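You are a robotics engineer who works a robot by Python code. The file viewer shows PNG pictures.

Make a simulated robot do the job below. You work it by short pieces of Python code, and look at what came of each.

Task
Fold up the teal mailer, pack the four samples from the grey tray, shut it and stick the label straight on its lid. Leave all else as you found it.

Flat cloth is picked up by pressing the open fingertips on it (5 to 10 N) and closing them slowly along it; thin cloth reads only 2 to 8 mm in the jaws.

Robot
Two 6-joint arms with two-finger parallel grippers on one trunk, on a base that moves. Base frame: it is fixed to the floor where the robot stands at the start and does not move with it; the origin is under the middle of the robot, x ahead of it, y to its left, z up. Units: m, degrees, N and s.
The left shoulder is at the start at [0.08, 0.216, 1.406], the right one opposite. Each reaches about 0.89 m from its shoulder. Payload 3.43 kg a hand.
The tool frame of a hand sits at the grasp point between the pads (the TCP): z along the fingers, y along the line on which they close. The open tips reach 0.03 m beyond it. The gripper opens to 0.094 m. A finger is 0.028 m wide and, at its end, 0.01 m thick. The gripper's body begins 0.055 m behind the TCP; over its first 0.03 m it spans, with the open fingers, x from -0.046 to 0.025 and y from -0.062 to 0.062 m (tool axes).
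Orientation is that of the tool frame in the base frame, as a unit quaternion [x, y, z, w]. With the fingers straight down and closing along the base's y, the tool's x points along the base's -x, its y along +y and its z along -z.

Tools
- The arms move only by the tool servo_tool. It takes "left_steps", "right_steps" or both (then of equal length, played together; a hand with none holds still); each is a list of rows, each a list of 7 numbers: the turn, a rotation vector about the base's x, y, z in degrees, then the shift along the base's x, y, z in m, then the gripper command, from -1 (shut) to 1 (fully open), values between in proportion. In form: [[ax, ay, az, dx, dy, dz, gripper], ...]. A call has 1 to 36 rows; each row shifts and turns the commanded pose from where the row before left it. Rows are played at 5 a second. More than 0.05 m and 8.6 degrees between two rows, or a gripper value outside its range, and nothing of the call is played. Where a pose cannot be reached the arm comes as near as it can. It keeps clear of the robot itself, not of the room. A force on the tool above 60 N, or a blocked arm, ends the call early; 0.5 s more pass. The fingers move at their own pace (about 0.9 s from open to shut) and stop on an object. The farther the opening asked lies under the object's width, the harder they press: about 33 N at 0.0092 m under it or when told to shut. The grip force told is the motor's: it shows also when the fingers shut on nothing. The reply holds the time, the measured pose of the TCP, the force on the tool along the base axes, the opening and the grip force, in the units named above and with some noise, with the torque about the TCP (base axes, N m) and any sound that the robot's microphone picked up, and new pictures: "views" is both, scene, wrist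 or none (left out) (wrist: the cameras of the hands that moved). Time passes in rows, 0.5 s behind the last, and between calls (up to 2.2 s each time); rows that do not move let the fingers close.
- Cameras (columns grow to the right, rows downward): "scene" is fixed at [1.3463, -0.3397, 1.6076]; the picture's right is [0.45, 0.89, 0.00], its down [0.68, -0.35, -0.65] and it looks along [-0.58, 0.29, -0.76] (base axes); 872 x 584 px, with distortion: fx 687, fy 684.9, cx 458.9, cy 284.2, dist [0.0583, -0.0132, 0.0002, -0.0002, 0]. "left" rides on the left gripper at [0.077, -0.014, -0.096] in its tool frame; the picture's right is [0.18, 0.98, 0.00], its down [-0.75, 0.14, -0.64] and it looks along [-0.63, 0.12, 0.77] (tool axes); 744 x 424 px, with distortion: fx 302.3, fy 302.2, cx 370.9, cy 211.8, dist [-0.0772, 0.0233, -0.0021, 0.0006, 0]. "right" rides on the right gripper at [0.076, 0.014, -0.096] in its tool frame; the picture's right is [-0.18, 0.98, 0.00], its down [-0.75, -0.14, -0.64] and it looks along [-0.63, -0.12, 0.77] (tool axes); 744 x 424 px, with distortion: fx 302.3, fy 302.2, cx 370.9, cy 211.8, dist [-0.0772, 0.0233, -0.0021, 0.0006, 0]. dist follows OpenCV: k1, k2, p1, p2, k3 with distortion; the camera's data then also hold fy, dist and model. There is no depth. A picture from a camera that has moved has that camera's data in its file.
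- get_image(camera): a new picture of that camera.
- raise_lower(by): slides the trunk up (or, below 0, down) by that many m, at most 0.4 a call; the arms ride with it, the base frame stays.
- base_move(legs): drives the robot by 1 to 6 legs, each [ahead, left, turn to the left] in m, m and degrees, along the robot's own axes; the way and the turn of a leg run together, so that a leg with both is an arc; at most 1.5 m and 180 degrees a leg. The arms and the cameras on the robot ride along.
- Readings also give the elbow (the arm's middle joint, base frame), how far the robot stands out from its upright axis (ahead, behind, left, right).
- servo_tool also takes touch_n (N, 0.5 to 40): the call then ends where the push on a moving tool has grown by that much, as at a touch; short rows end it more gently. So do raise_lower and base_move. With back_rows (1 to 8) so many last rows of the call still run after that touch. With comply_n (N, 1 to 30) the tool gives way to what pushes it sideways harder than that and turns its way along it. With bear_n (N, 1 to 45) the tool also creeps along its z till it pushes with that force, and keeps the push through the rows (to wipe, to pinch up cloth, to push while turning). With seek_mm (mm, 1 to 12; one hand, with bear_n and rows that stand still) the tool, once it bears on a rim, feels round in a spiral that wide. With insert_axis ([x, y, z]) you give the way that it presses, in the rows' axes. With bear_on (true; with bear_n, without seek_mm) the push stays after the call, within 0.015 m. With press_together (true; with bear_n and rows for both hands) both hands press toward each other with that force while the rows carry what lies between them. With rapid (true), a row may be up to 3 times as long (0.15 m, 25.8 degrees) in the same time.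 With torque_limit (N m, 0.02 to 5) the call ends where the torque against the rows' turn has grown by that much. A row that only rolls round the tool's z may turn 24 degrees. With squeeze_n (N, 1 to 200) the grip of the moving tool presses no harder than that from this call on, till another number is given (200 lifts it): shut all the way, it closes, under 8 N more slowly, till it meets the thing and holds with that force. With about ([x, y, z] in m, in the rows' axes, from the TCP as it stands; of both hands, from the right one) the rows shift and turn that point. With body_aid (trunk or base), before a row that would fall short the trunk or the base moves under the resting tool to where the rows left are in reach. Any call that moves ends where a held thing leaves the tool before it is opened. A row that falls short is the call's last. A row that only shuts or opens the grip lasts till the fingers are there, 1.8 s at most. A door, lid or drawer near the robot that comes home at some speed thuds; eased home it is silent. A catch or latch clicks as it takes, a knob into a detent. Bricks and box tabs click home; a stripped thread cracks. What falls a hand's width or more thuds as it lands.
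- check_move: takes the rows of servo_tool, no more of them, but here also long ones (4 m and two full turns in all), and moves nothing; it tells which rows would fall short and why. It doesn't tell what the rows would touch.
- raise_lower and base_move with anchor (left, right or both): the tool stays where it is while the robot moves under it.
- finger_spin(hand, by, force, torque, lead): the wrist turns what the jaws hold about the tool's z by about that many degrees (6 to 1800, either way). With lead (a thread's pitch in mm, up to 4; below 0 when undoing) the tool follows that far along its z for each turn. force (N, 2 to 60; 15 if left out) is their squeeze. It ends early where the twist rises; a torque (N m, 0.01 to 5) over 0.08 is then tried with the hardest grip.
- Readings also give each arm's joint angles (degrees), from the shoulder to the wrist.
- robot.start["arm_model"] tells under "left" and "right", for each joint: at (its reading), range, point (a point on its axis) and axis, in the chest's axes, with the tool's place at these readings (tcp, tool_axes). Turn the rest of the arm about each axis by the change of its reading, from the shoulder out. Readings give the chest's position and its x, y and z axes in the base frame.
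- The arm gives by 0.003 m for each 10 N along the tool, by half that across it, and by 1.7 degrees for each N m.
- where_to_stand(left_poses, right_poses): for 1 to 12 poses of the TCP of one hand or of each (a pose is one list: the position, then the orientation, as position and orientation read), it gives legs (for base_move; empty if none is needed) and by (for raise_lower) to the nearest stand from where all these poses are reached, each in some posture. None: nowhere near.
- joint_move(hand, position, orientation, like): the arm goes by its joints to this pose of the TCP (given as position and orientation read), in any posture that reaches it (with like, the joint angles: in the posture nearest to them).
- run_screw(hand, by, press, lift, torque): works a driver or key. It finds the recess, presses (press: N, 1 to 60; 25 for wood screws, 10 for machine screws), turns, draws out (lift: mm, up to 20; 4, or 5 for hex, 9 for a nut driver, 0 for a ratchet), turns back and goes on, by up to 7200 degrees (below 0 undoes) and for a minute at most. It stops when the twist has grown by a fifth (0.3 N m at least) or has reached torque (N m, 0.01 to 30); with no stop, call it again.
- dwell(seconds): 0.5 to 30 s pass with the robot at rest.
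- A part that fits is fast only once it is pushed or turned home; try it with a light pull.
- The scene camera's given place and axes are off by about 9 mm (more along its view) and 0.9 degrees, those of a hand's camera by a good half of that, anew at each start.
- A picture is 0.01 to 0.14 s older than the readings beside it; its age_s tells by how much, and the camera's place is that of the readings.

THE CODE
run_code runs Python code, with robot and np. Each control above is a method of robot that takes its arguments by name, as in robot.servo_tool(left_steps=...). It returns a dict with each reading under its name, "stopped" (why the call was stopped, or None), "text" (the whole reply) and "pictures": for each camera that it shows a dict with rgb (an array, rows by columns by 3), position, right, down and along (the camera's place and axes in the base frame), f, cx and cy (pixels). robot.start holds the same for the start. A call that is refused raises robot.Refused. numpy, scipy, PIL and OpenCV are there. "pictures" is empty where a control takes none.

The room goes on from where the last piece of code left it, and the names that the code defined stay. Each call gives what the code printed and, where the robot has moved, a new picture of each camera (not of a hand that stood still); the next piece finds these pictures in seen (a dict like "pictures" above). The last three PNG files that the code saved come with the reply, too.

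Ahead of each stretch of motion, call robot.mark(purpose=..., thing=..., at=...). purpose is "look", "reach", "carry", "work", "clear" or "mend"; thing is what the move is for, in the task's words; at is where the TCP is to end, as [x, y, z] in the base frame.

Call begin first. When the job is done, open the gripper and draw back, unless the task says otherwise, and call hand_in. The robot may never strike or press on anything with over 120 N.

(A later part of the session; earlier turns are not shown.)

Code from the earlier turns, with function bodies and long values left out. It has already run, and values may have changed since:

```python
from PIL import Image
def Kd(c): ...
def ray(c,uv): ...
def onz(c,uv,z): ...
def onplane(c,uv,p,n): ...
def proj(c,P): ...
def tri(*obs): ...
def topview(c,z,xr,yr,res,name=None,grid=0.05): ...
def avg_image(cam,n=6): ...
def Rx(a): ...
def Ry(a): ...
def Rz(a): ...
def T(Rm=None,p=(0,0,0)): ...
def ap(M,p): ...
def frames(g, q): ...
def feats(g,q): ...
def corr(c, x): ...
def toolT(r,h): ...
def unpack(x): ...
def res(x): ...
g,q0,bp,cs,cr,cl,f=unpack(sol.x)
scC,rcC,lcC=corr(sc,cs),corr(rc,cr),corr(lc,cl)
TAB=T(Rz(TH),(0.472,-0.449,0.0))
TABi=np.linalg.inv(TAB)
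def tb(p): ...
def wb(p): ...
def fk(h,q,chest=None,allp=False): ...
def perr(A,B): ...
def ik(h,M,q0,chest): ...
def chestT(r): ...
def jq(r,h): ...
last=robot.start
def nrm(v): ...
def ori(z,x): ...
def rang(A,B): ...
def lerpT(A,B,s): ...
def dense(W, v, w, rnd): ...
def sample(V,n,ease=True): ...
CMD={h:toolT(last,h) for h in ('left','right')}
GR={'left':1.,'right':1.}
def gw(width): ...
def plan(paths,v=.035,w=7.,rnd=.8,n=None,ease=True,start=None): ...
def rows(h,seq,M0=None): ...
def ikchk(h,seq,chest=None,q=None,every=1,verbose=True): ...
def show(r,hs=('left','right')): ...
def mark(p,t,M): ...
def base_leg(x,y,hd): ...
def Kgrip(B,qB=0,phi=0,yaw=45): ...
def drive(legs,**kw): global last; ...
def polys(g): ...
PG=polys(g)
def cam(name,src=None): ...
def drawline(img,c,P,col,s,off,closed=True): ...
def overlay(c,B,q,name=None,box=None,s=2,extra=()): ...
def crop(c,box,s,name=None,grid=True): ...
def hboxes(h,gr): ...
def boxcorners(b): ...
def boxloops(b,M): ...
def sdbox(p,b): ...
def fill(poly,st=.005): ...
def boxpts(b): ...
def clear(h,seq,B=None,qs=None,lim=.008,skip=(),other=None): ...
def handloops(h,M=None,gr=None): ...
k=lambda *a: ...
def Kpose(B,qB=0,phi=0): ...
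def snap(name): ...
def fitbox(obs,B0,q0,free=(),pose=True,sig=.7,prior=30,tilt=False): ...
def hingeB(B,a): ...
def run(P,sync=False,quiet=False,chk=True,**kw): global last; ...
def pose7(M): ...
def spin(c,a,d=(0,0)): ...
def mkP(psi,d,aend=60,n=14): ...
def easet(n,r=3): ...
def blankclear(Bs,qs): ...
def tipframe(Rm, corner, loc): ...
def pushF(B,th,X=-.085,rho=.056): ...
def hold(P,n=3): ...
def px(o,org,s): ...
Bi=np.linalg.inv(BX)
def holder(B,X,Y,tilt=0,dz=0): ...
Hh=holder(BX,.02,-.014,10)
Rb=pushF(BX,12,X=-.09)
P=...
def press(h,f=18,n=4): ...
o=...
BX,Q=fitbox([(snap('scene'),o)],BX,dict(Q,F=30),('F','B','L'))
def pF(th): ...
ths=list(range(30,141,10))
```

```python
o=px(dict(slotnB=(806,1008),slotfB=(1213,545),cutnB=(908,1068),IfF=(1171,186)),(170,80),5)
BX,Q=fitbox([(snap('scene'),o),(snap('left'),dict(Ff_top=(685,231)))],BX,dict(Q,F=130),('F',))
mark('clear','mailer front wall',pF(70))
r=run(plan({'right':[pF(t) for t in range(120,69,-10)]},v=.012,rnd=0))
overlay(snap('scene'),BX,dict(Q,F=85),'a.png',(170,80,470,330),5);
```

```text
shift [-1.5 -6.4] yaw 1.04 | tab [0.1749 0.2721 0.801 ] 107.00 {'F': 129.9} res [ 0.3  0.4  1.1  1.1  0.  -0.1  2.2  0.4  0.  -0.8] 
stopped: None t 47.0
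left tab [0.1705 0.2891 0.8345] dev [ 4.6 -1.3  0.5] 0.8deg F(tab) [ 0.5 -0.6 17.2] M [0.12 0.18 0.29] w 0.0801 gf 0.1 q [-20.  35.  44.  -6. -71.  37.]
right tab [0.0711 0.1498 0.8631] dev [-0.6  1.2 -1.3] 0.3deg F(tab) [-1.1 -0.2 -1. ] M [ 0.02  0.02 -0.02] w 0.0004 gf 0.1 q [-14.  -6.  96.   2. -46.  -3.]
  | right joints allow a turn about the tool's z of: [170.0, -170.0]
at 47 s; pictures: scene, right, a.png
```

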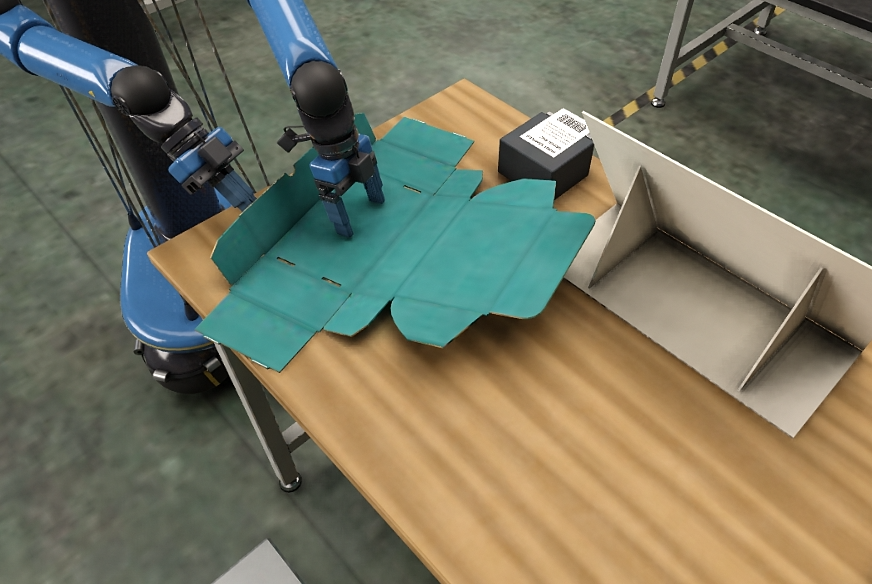

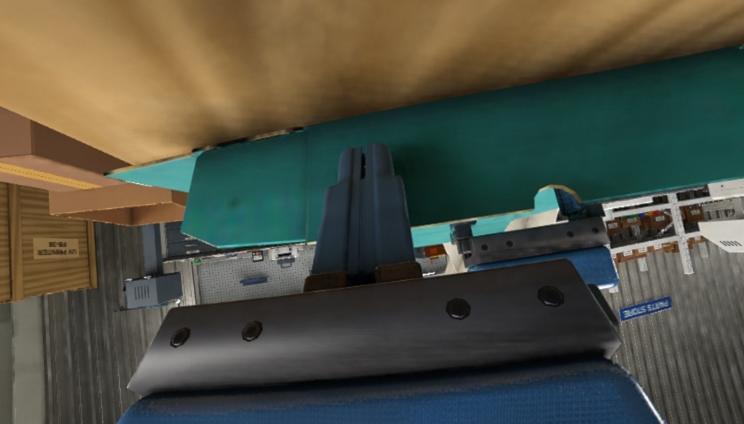

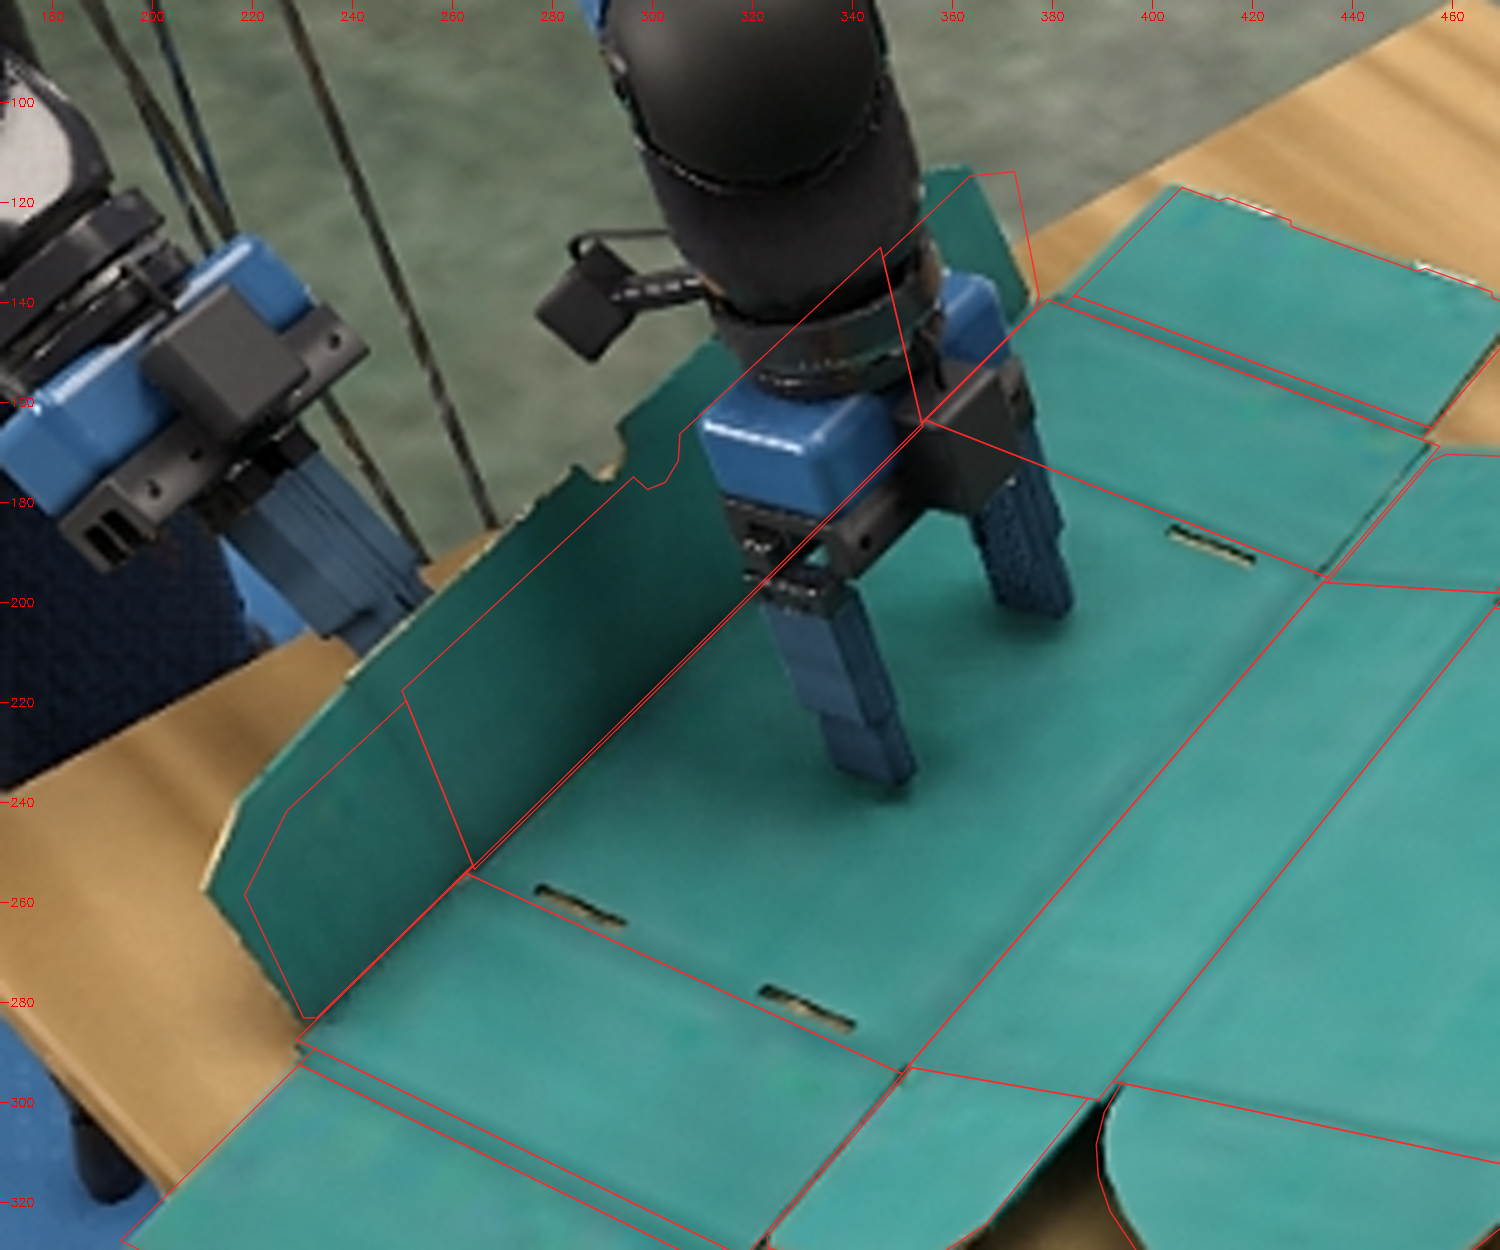

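```python
CMD['left']=toolT(last,'left')
def tipcorners(gr=-1.):
    w=(gr+1)/2*.047+.010
    return np.array([[x,y,.03] for x in (-.014,.014) for y in (-w,w)])
def touchpose(Pm,pt,Rm,side=-1,off=.0015,gap=0.):
    # Pm: panel frame (world), pt: (x,y) in panel, Rm: tool orientation (world); fingertip rests on the face 'side' (-1 outer)
    nin=-side*Pm[:3,2]
    c=np.array([0,0,.03]);sup=max((tipcorners()-c)@Rm.T@nin)
    p=ap(Pm,(pt[0],pt[1],0))-nin*(off+sup+gap)
    return T(Rm,p-Rm@c)
def pF(th,X=-.088,rho=.05,gap=0.):
    tilt=np.interp(th,[110,175],[45,25])
    Rm=BX[:3,:3]@Rx(-tilt)@ori((0,0,-1),(0,1,0))
    return touchpose(BX@frames(g,dict(Q,F=th))['F'],(X,rho),Rm,gap=gap)
Hh=holder(BX,.022,-.024,12,.002)
P=plan({'left':[T(None,(0,0,.001))@CMD['left'],T(None,(0,0,.006))@CMD['left'],holder(BX,.022,-.024,12,.006),Hh],'right':[pF(48,gap=.002),pF(47,gap=.002)]},v=.01,rnd=.3)
# the wall is let off first, then the left fingers lift
n=len(P['left']);P['right']=plan({'right':[pF(47,gap=.002)]},n=2)['right'];P['right']+=[P['right'][-1]]*n;P['left']=[(CMD['left'],GR['left'])]*2+P['left']
ikchk('left',P['left'])
mark('work','hold the mailer base down',Hh)
r=run(P,quiet=True);r=press('left',20)
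overlay(snap('scene'),BX,dict(Q,F=58),'a.png',(170,80,470,330),5);
```

```text
left maxerr mm 0.0@5 min [-20.  35.  40.  -7. -71.  37.] max [-19.  38.  45.  -6. -68.  37.] end [-19.  38.  40.  -7. -68.  37.] jump 2
stopped: None t 50.6
left tab [0.1793 0.2968 0.8351] dev [-5.8 -1.5 -1.2] 1.1deg F(tab) [-7.3 -3.3 18.6] M [-0.17  0.37 -0.17] w 0.0801 gf 0.0 q [-18.  37.  41.  -7. -69.  36.]
right tab [0.0559 0.1453 0.8475] dev [-0.2  1.5  0.6] 0.3deg F(tab) [ 0.3 -0.5 -0.6] M [-0.    0.03  0.  ] w 0.0004 gf 0.0 q [-14.  -8.  95.   2. -43.  -4.]
  | left_mean force: [-6.06, -4.66, 18.56]
  | right_mean force: [-0.06, 0.04, 0.29]
  | left joints allow a turn about the tool's z of: [210.0, -130.0]
at 51 s; pictures: scene, right, left, a.png
```

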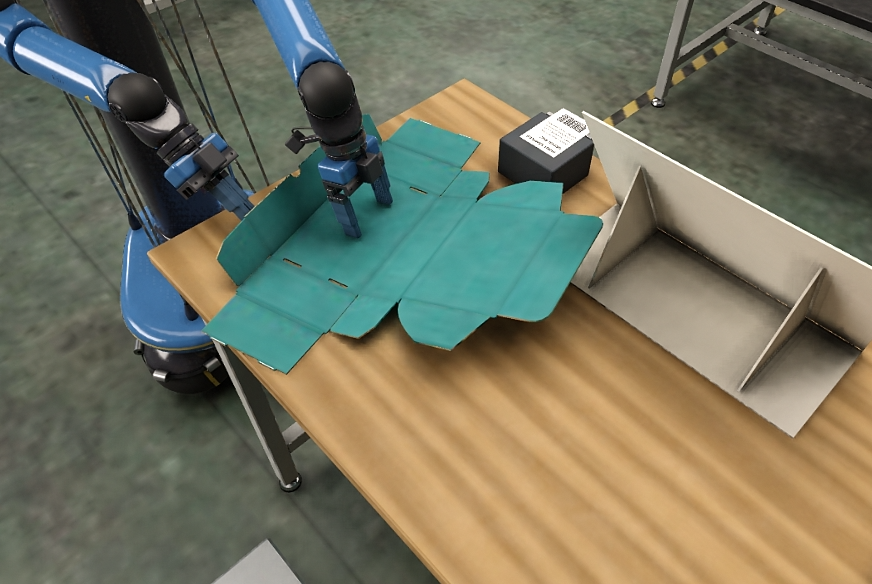

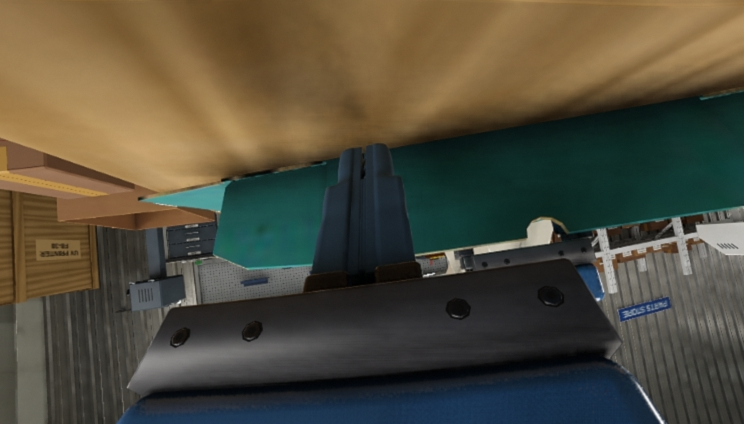

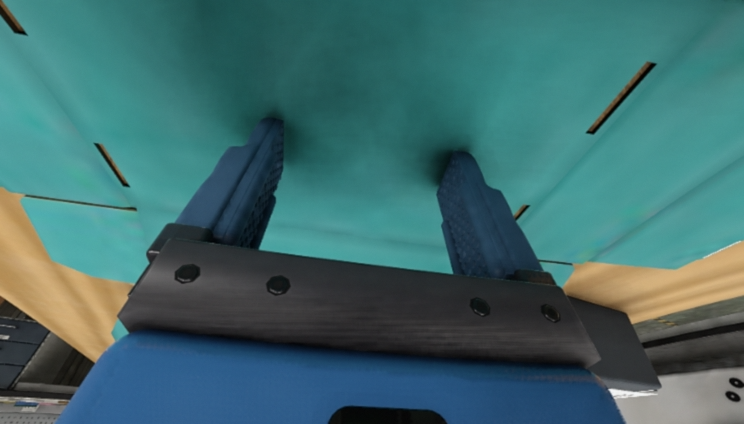

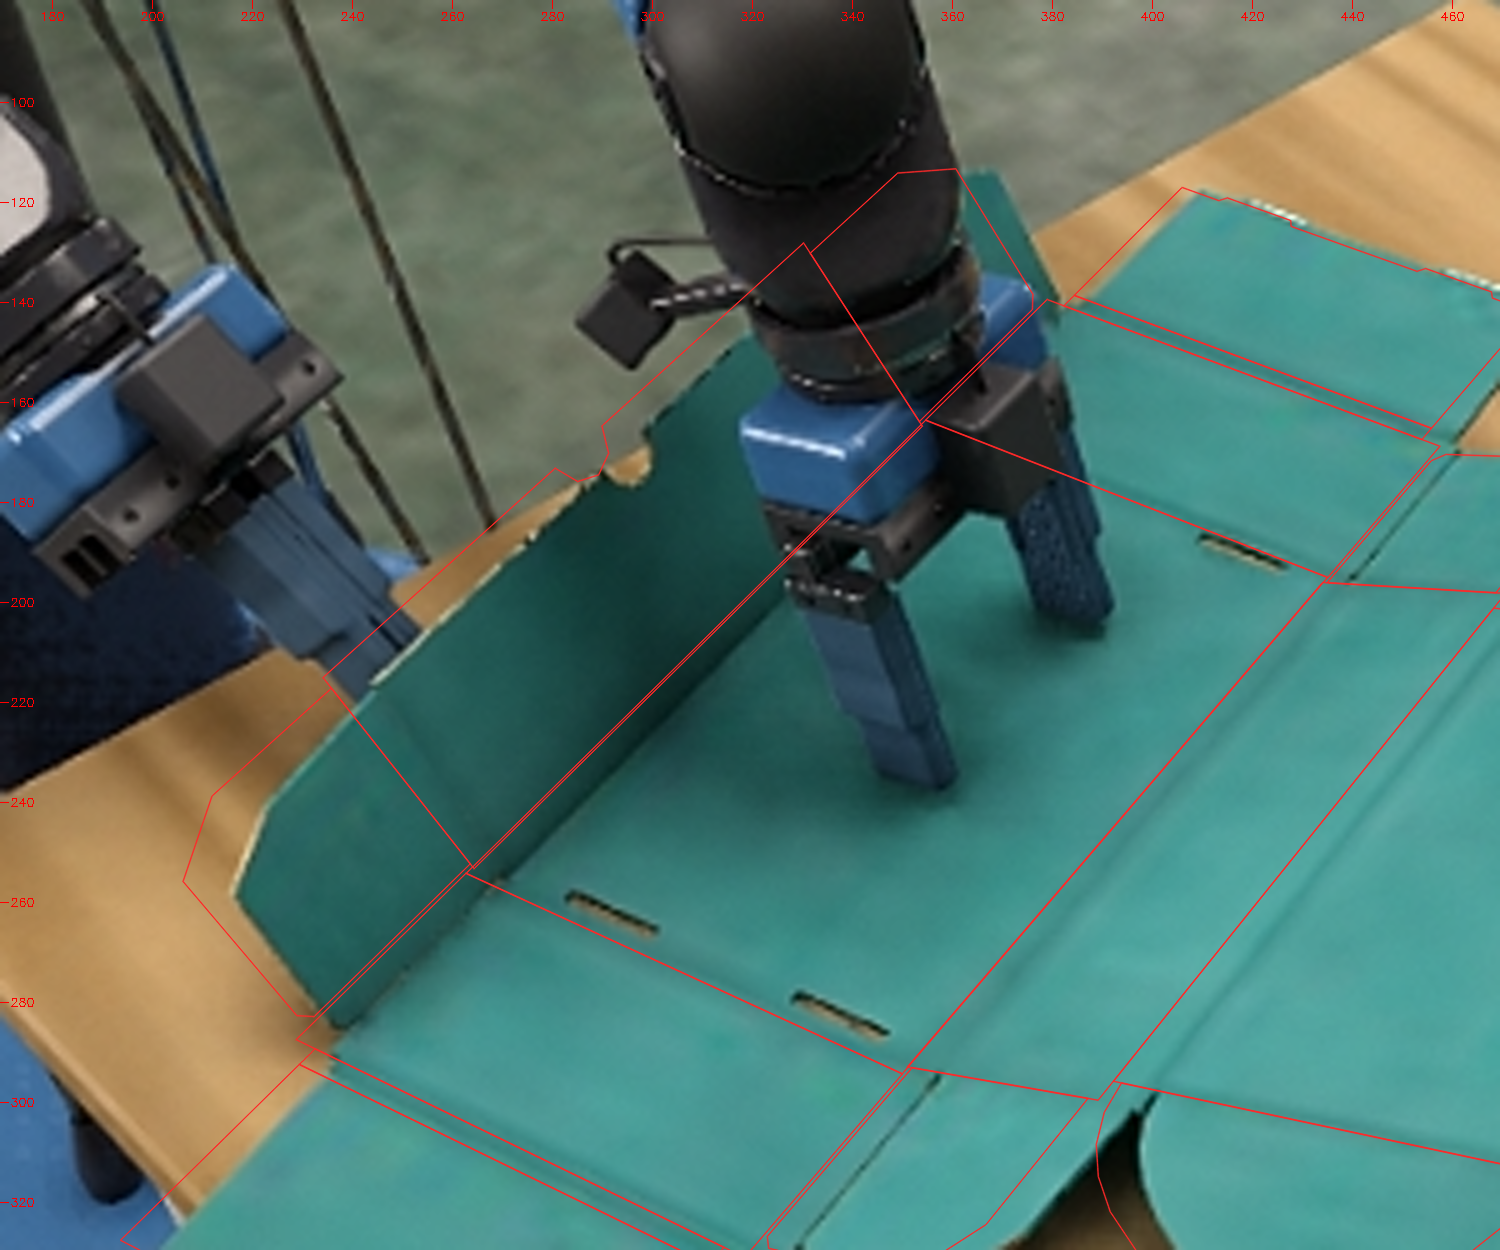

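```python
o=px(dict(slotnF=(612,914),slotnB=(840,1015),slotfB=(1243,552),cutnB=(940,1074),cutfB=(1350,579),IfF=(1196,191),Fn_tip=(233,894),Fn_ch=(268,806),Ff_tip=(992,171)),(170,80),5)
o.update(Wn_tf=(450.5,348.5),Wf_tf=(561.3,183.3))
BX,Q=fitbox([(snap('scene'),o)],BX,dict(Q,F=66),('F','B'))
F_=frames(g,Q);pk=ap(TABi@BX@F_['K'],PG['K']);print(pk[[1,2,4,6]])
print('gusset tip',tb(onz(scC,(588.5,287),.803)),'root',tb(onz(scC,(658,228),.803)),'top',tb(onplane(scC,(640,166),onz(scC,(588.5,287),.803),TAB[:3,0])))
print('holder',ap(np.linalg.inv(BX)@toolT(last,'left'),[(.014,.045,.03),(.014,-.045,.03)]))
for th in (155,160,165): clear('left',[(toolT(last,'left'),GR['left'])],BX,dict(Q,F=th),lim=.02,skip=('base',))
```

```text
shift [ 2.3 -8.6] yaw 0.62 | tab [0.1824 0.2769 0.801 ] 107.62 {'F': 68.7, 'B': 20.9} res [-0.4 -0.  -0.   0.2 -0.5  0.2  0.3 -0.2 -0.7  1.1  0.1 -0.1  0.2 -0.3 -0.3 -0.   0.1 -0.5  0.1  0.3  1.  -0.6] 
[[0.4418 0.4736 0.8778]
 [0.4896 0.4888 0.8964]
 [0.5026 0.4873 0.9008]
 [0.5111 0.4767 0.9026]]
gusset tip [0.5298 0.4461 0.803 ] root [0.5274 0.6251 0.803 ] top [0.5298 0.505  1.0056]
holder [[ 0.0651  0.0039  0.002 ]
 [-0.0248  0.0058  0.0019]]
left close: fin-/F 0@0, fin+/F 2@0, tip-/table 3@0, tip+/table 3@0, tip-/F 6@0, tip+/F 7@0
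left close: fin-/F -1@0, tip-/F -0@0, fin+/F 1@0, tip+/F 2@0, tip-/table 3@0, tip+/table 3@0
left close: tip-/F -1@0, tip+/F 1@0, tip-/table 3@0, tip+/table 3@0, fin+/F 6@0, fin-/F 6@0
at 51 s; pictures: none, as the robot has not moved
```

```python
ths=list(range(70,161,10))
BXs=BX@T(None,(0,-.003,0))
def pF(th,X=-.085,rho=.05,gap=0.):
    tilt=np.interp(th,[110,175],[45,25])
    Rm=BXs[:3,:3]@Rx(-tilt)@ori((0,0,-1),(0,1,0))
    return touchpose(BXs@frames(g,dict(Q,F=th))['F'],(X,rho),Rm,gap=gap)
clear('right',[(pF(t),-1.) for t in ths],BXs,[dict(Q,F=t) for t in ths],lim=.006,other=(toolT(last,'left'),GR['left']))
mark('work','fold the mailer front wall',pF(160))
r=run(hold(plan({'right':[pF(t) for t in ths]},v=.012,rnd=0)))
c1=snap('scene');c2=snap('left')
mark('clear','mailer front wall',pF(72))
r=run(plan({'right':[pF(t) for t in range(150,71,-13)]},v=.015,rnd=0))
a=overlay(c1,BXs,dict(Q,F=155),None,(190,100,430,330),3.5);b=overlay(snap('scene'),BXs,dict(Q,F=86),None,(190,100,430,330),3.5)
Image.fromarray(np.hstack([a,b])).save('a.png')
```

```text
right close: tip+/F 1@2, tip-/F 1@2, hand/other 15@(9, 'body', 'body')
stopped: None t 53.9
left tab [0.1833 0.2981 0.8342] dev [ 3.9  1.2 -0.9] 0.8deg F(tab) [-0.6  2.6 21.7] M [-0.09  0.37  0.18] w 0.0802 gf 0.1 q [-18.  38.  38.  -7. -67.  37.]
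right tab [0.1606 0.1818 0.8566] dev [-0.7  0.8  8.8] 1.3deg F(tab) [-9.2 -5.8 15.5] M [ 0.03 -0.23 -0.07] w 0.0 gf 0.0 q [-15.  17.  73.   1. -59.  -2.]
  | left_mean force: [0.25, 1.01, 20.22]
  | right_mean force: [-7.3, -7.79, 15.81]
  | right joints allow a turn about the tool's z of: [90.0, -170.0]
stopped: None t 56.3
left tab [0.1835 0.2981 0.8342] dev [ 4.1  1.3 -0.9] 0.9deg F(tab) [-3.6 -0.8 20.7] M [-0.1   0.26  0.19] w 0.0802 gf 0.1 q [-18.  37.  40.  -7. -68.  37.]
right tab [0.0854 0.1572 0.8655] dev [1.1 0.7 0.1] 0.2deg F(tab) [ 0.2 -0.3  0.6] M [-0.04  0.02  0.01] w 0.0004 gf 0.1 q [-15.  -3.  94.   3. -46.  -4.]
  | right joints allow a turn about the tool's z of: [170.0, -170.0]
at 56 s; pictures: scene, right, a.png
```

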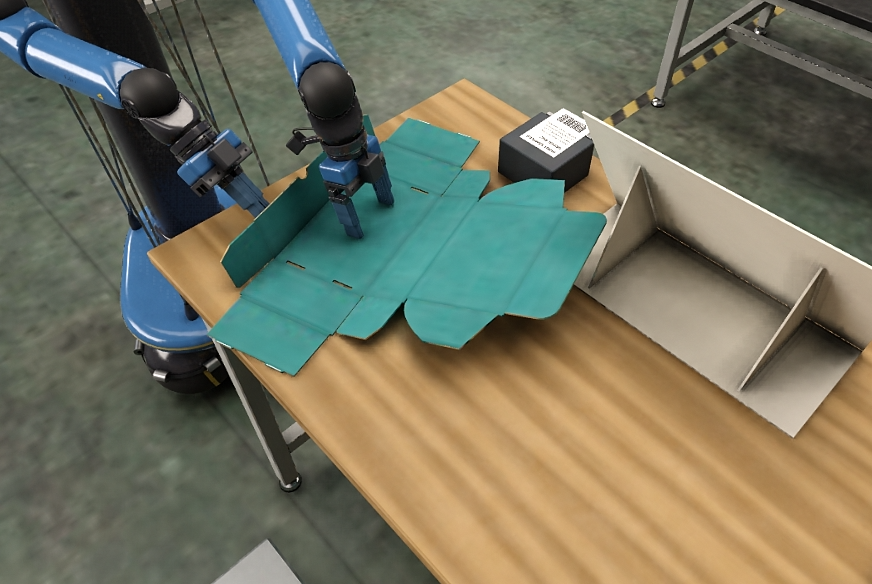

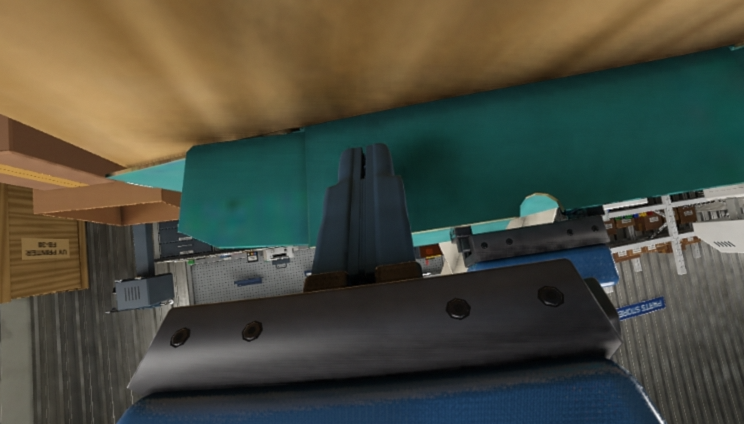

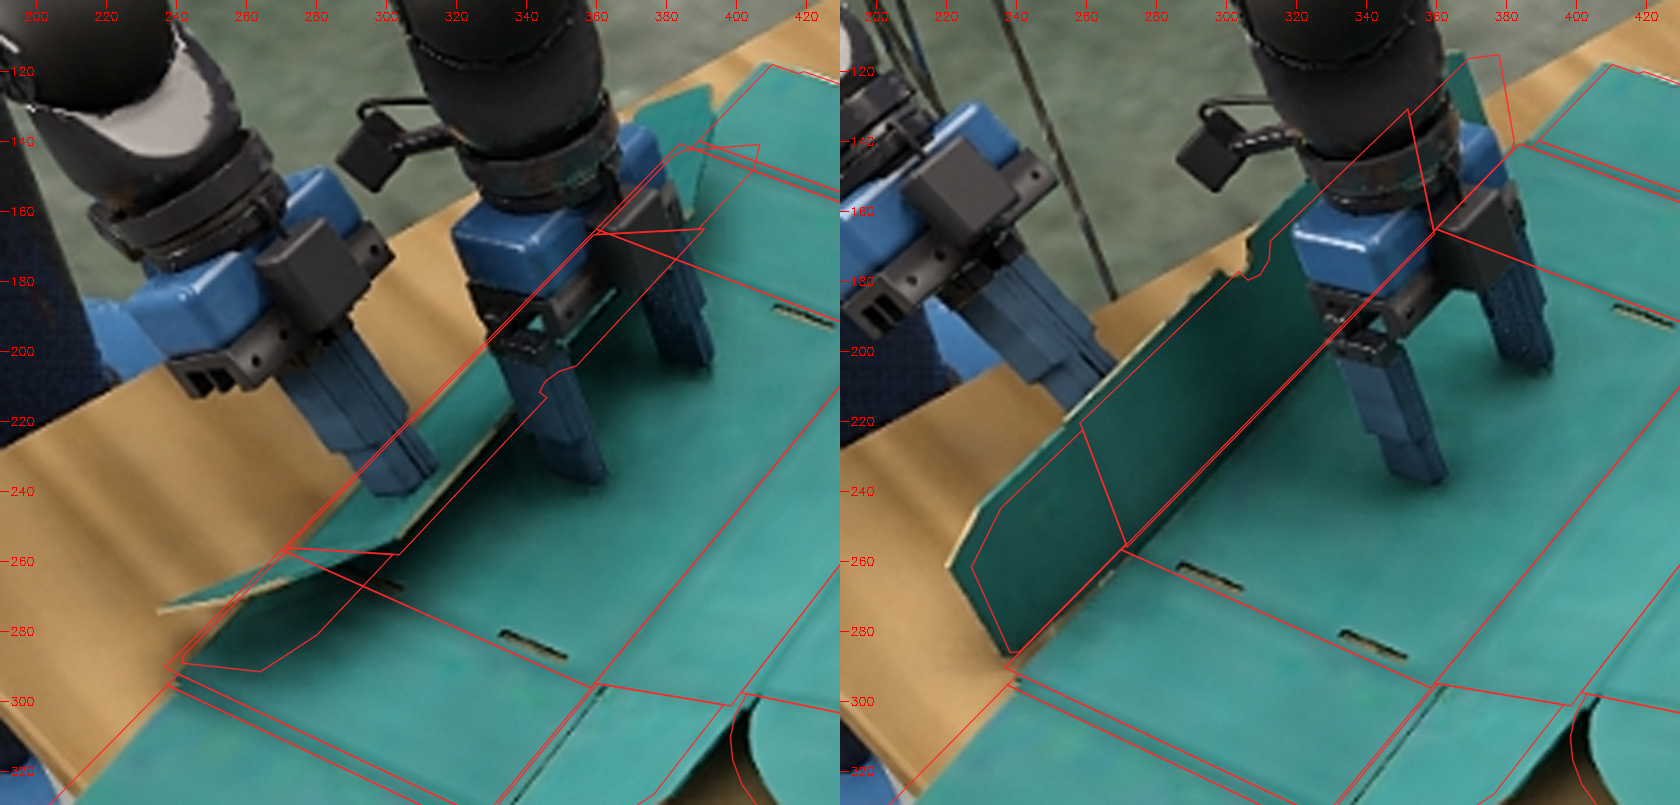

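```python
o=px(dict(slotnF=(1210-840,578),slotnB=(1373-840,644),cutnB=(1447-840,685),IfF=(1606-840,63),Fn_tip=(948-840,566),Fn_ch=(977-840,508)),(190,100),3.5)
BX,Q=fitbox([(snap('scene'),o)],BX,dict(Q,F=78),('F','Fn'))
Q['Fn']=0
def toolR(s,out,lean):
    # box-frame orientation: camera to the front; top of the hand leans outward (side s) and to the front
    return Ry(s*out)@Rx(-lean)@ori((0,0,-1),(0,1,0))
def earF(B,s,th,rho=.052,z=.016,out=15,lean=3):
    Rm=toolR(s,out,lean);t=np.radians(th)
    e=np.array([s*np.cos(t),-np.sin(t),0]);nin=np.array([-s*np.sin(t),-np.cos(t),0]);c=np.array([0,0,.03])
    sup=max((tipcorners()-c)@Rm.T@nin)
    p=np.array([s*g['ae'],g['b']+.002,z])+rho*e-nin*(sup+.0015)
    return B@T(Rm,p-Rm@c)
d=TAB[:3,:3]@(np.array([.125,.21,0])-np.r_[tb(BX[:3,3])[:2],0]);BN=T(None,d)@BX
n=13;ts=easet(n);Ml=CMD['left'].copy();R0=CMD['right'].copy();R1=earF(BX,-1,-32)
L=[(T(None,d*t*1.03)@Ml,GR['left']) for t in ts]
Rr=[(T(None,d*min(1,t*1.1)+BX[:3,1]*.02*np.sin(np.pi*t))@lerpT(R0,R1,t),-1.) for t in ts]
Bs=[T(None,d*t)@BX for t in ts]
clear('right',Rr,Bs,Q,lim=.012,other=L);ikchk('right',Rr);blankclear(Bs,[Q]*n)
mark('carry','teal mailer blank, away from the rack',L[-1][0])
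r=run({'left':L,'right':Rr})
overlay(snap('scene'),BN,Q,'a.png',(100,80,560,400),3.5);
```

```text
shift [-0.1 -5.3] yaw 1.21 | tab [0.1875 0.2784 0.801 ] 108.83 {'F': 75.7, 'Fn': -5.0} res [-0.  -0.1  0.2  0.7 -0.1  0.1 -0.4  0.4  0.3 -0.2 -0.1 -0.7] 
right close: tip+/F 10@0, tip-/F 10@0
right maxerr mm 0.0@11 min [-14.  -4.  79.   3. -97. -26.] max [  9.  14.  98.  16. -48.  -4.] end [  9.  14.  79.  15. -97. -26.] jump 6
blank clear {'disp': np.float64(0.004), 'rack': np.float64(-0.062)}
stopped: None t 59.8
left tab [0.1208 0.2297 0.8362] dev [5.9 3.3 1.1] 1.3deg F(tab) [ 5.   5.6 18.8] M [ 0.05 -0.03  0.07] w 0.0794 gf 0.0 q [-28.  28.  56.  -9. -75.  46.]
right tab [0.0567 0.0131 0.8449] dev [ 1.4  1.  -1. ] 0.3deg F(tab) [ 0.5 -0.   0.6] M [ 0.04  0.02 -0.03] w 0.0004 gf 0.1 q [  9.  14.  79.  15. -97. -26.]
  | left joints allow a turn about the tool's z of: [210.0, -120.0]
  | right joints allow a turn about the tool's z of: [190.0, -140.0]
at 60 s; pictures: scene, right, left, a.png
```

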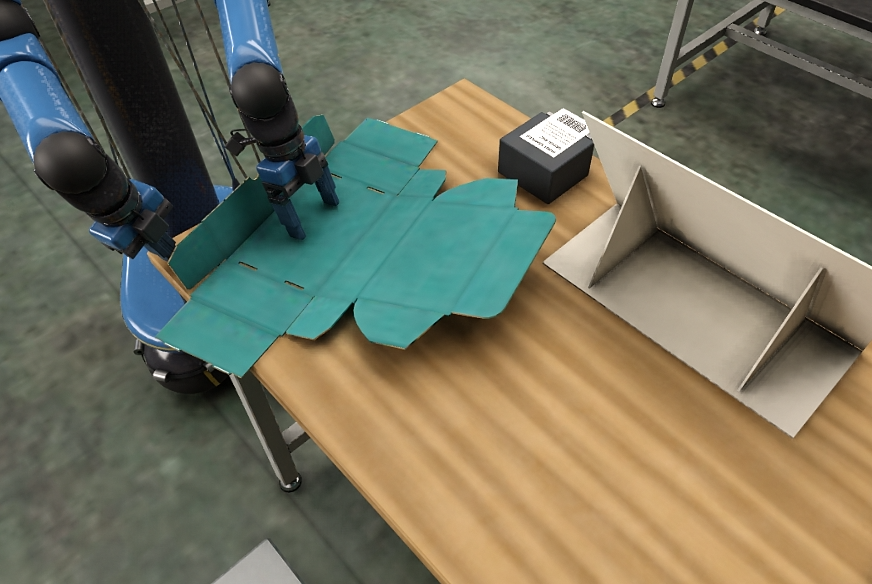

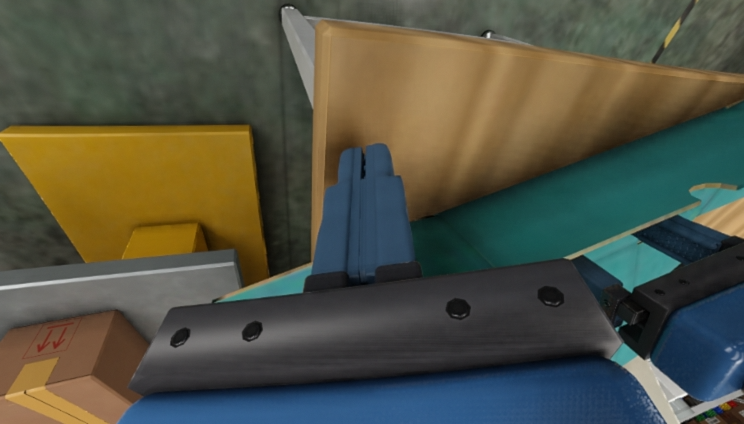

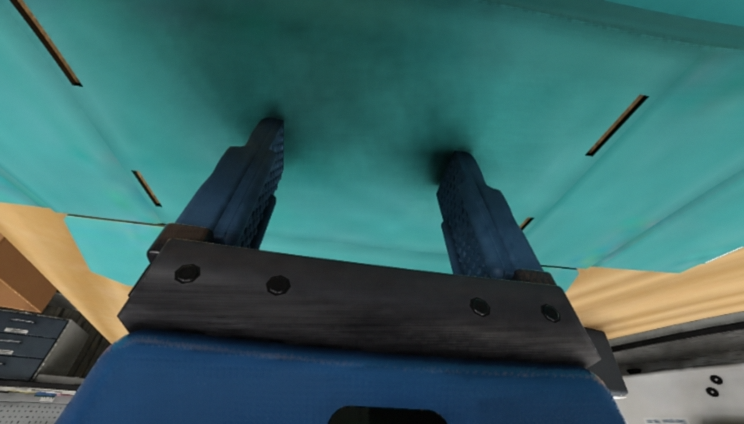

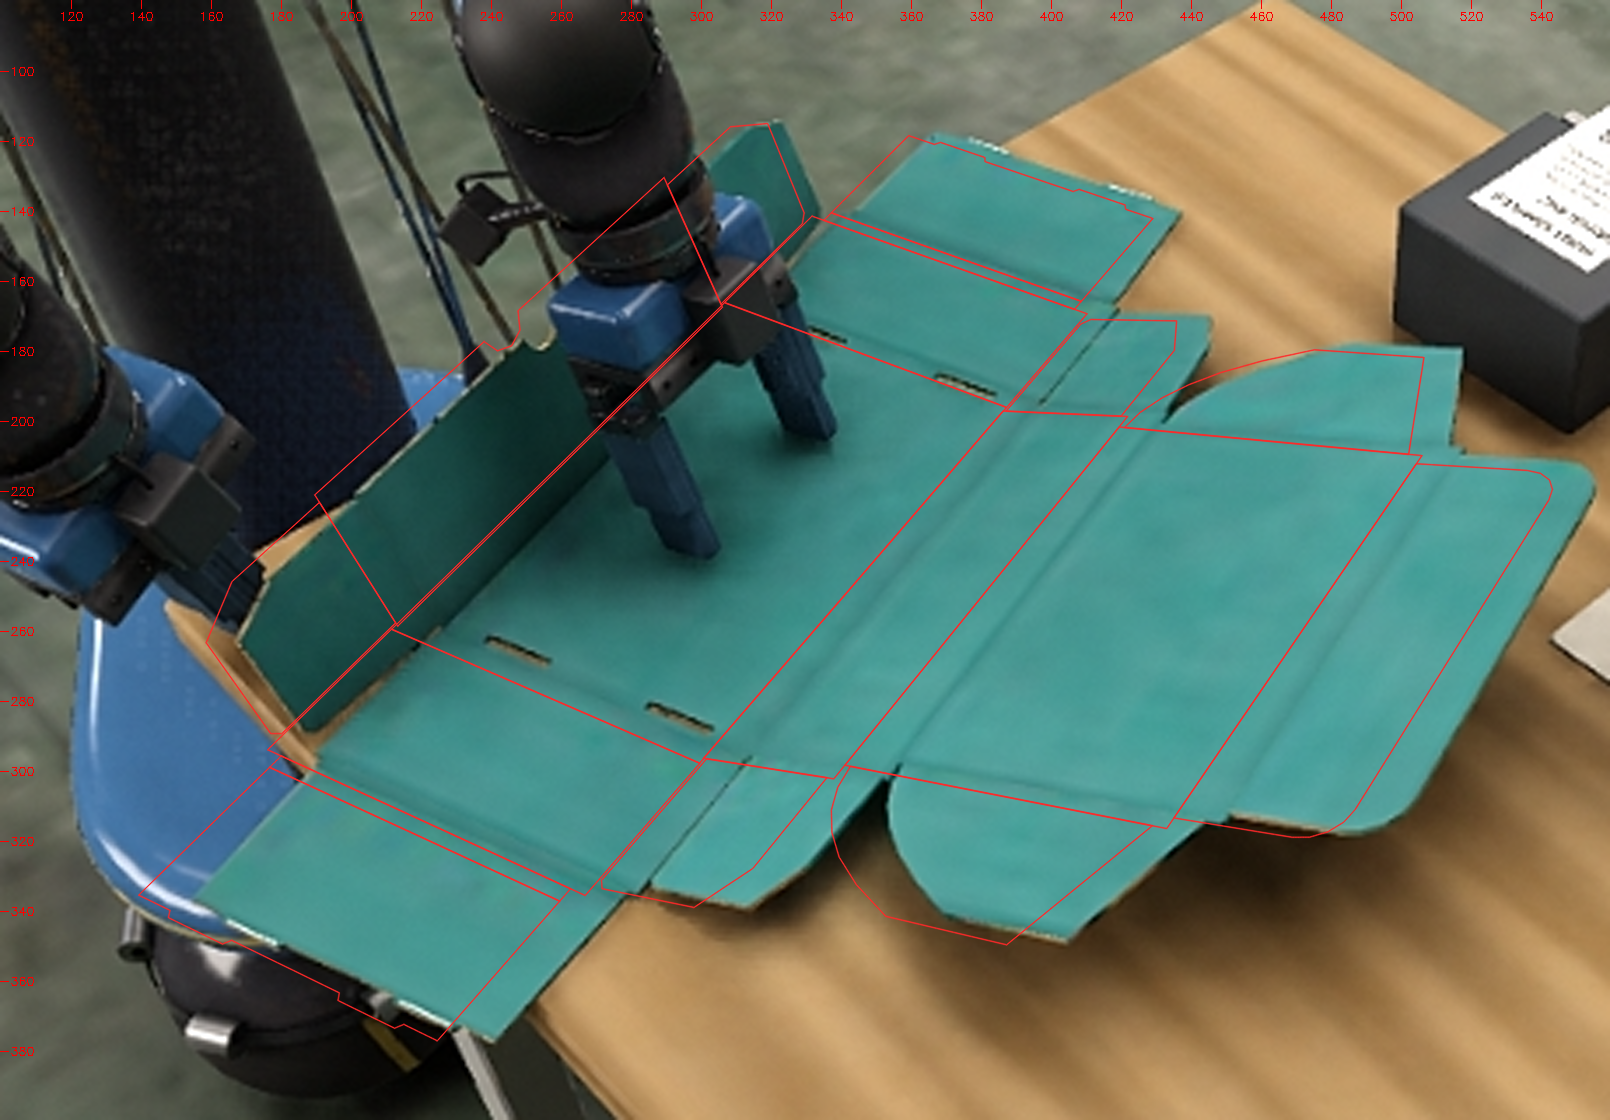

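```python
o=px(dict(slotnF=(518,650),slotnB=(679,717),slotfB=(965,385),cutnB=(750,757),InB=(495,1040),IfB=(1183,210),IfF=(933,133),Fn_tip=(238,646),Bn_tip=(751,907),Bf_tip=(1213,316),Wn_tf=(1068,939),Wf_tf=(1463,349),Ff_tip=(780,120)),(100,80),3.5)
BX,Q=fitbox([(snap('scene'),o)],BN,Q,('F','B','L','Fn','Ff'))
print('holder',ap(np.linalg.inv(BX)@toolT(last,'left'),(0,0,.03)))
yawB=np.degrees(np.arctan2(BX[1,0],BX[0,0]))-90
stand=ap(BX,(0,.485,0));print('stand',tb(stand),yawB)
ch=T(Rz(yawB),(stand[0],stand[1],1.405))
def earB(B,s,th,out=22,lean=15,along=.055):
    # back ear: the edge first rides on the finger's leading face, then the tip pushes
    Rm=toolR(s,out,lean);t=np.radians(max(th,0))
    qB=np.interp(th,[0,60,110,172],[Q['B'],Q['B']+4,Q['B']-3,1])
    Fr=frames(g,dict(Q,B=qB));Fe=Fr['B']@T(None,(s*g['ae'],0,0))
    c=np.array([0,0,.03]);tc=(tipcorners()-c)@Rm.T
    if th<=65:
        E=ap(Fe,(s*.0755*np.cos(t),-along,.0755*np.sin(t)))
        d=np.interp(th,[0,65],[.0115,.018]);lead=Rm@np.array([0,-s*.010,0])
        p=E+Rm[:,2]*d-lead+np.array([s*np.interp(th,[-10,0,20],[.008,-.002,0]),0,0])
    else:
        e=Fe[:3,:3]@np.array([s*np.cos(t),0,np.sin(t)]);nin=Fe[:3,:3]@np.array([-s*np.sin(t),0,np.cos(t)])
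        p=ap(Fe,(0,-np.interp(th,[65,120],[along,.042]),0))+np.interp(th,[65,100],[.058,.052])*e-nin*(max(tc@nin)+.0015)
    return B@T(Rm,p-Rm@c),qB
thF=[-30]+list(range(-10,171,15));thB=[-10,0,10,20,35,50,65,80,95,110,125,140,155,172]
Hl=(toolT(last,'left'),GR['left'])
for h,s,e,oth in (('right',-1,'n',Hl),('left',1,'f',(holder(BX,-.045,0,8),gw(.08)))):
    sq=[(earF(BX,s,t),-1.) for t in thF];Qs,_=ikchk(h,sq,ch)
    clear(h,sq,BX,[dict(Q,F=85,**{'F'+e:max(t,0)}) for t in thF],lim=.006,other=oth)
    sq=[(earB(BX,s,t)[0],-1.) for t in thB];Qs,_=ikchk(h,sq,ch)
    clear(h,sq,BX,[dict(Q,B=earB(BX,s,t)[1],**{'B'+e:max(t,0),'F'+e:90}) for t in thB],lim=.008,other=oth)
    print(np.array([ap(np.linalg.inv(BX)@M,(0,0,.03)) for M,_ in sq]).round(3).tolist())
ikchk('left',[Hl],ch)
print(base_leg(stand[0],stand[1],yawB))
```

```text
shift [  9.5 -15.2] yaw 0.83 | tab [0.1363 0.224  0.801 ] 109.66 {'F': 67.1, 'B': 19.6, 'L': -1.2, 'Fn': -0.6, 'Ff': -1.5} res [-0.3  0.1  0.2  0.2 -0.2  0.4  0.5 -0.4  0.1 -0.1 -0.5  1.1  0.4  0.1  0.1 -1.3  0.  -0.2 -0.5  0.4  0.1 -0.3 -0.2  0.3  0.   0.4] 
holder [0.0102 0.0062 0.0059]
stand [-0.3204  0.0608  0.801 ] 36.46184396545674
right maxerr mm 0.0@2 min [-14. -14.  96.  14. -95.  -2.] max [  4.   1. 111.  15. -90.  15.] end [-14.  -2.  99.  14. -90.  15.] jump 3
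right close: fin+/Fn -1@2, fin-/Fn 0@2, tip+/Fn 0@13, tip-/Fn 2@2, hand/other 8@(13, 'body', 'car-')
right maxerr mm 0.0@11 min [ -7.  16.  61.  20. -84. -12.] max [ 10.  23.  82.  25. -70.   7.] end [ -7.  20.  68.  20. -70.   6.] jump 5
right close: tip+/Bn -5@1, tip-/table -1@0, tip-/Bn 1@12, tip+/table 3@0, fin+/Bn 5@6, tip-/B 7@13
[[-0.211, -0.138, 0.004], [-0.201, -0.138, 0.004], [-0.201, -0.133, 0.016], [-0.198, -0.129, 0.028], [-0.188, -0.122, 0.044], [-0.175, -0.115, 0.056], [-0.157, -0.112, 0.065], [-0.145, -0.112, 0.067], [-0.13, -0.111, 0.066], [-0.114, -0.111, 0.063], [-0.1, -0.113, 0.055], [-0.087, -0.118, 0.044], [-0.078, -0.122, 0.03], [-0.072, -0.125, 0.015]]
left maxerr mm 0.0@2 min [-14. -14.  96.  14. -95.  -2.] max [  4.   1. 111.  15. -90.  15.] end [-14.  -2.  99.  14. -90.  15.] jump 3
left close: fin-/Ff -1@2, tip-/Ff 0@12, fin+/Ff 0@2, tip+/Ff 2@2
left maxerr mm 0.0@11 min [ -7.  16.  61.  20. -84. -12.] max [ 10.  23.  82.  25. -70.   7.] end [ -7.  20.  68.  20. -70.   6.] jump 5
left close: tip-/Bf -5@1, tip+/table -1@0, tip+/Bf 1@13, tip-/table 3@0, fin-/Bf 5@6, tip+/B 7@13
[[0.211, -0.138, 0.004], [0.201, -0.138, 0.004], [0.201, -0.133, 0.016], [0.198, -0.129, 0.028], [0.188, -0.122, 0.044], [0.175, -0.115, 0.056], [0.157, -0.112, 0.065], [0.145, -0.112, 0.067], [0.13, -0.111, 0.066], [0.114, -0.111, 0.063], [0.1, -0.113, 0.055], [0.087, -0.118, 0.044], [0.078, -0.122, 0.03], [0.072, -0.125, 0.015]]
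left maxerr mm 0.0@0 min [-30.   7.  87.  -6. -83.  27.] max [-30.   7.  87.  -6. -83.  27.] end [-30.   7.  87.  -6. -83.  27.] jump 0
[0.10368626830849037, -0.1999895911372118, 18.86184396545673]
at 60 s; pictures: none, as the robot has not moved
```

```python
overlay(snap('right'),BX,Q,'a.png',(380,60,744,320),4)
overlay(snap('scene'),BX,Q,'b.png',(150,100,350,310),6)
overlay(snap('left'),BX,Q,'c.png',(0,0,744,300),2);
```

```text
at 60 s; pictures: a.png, b.png, c.png
```

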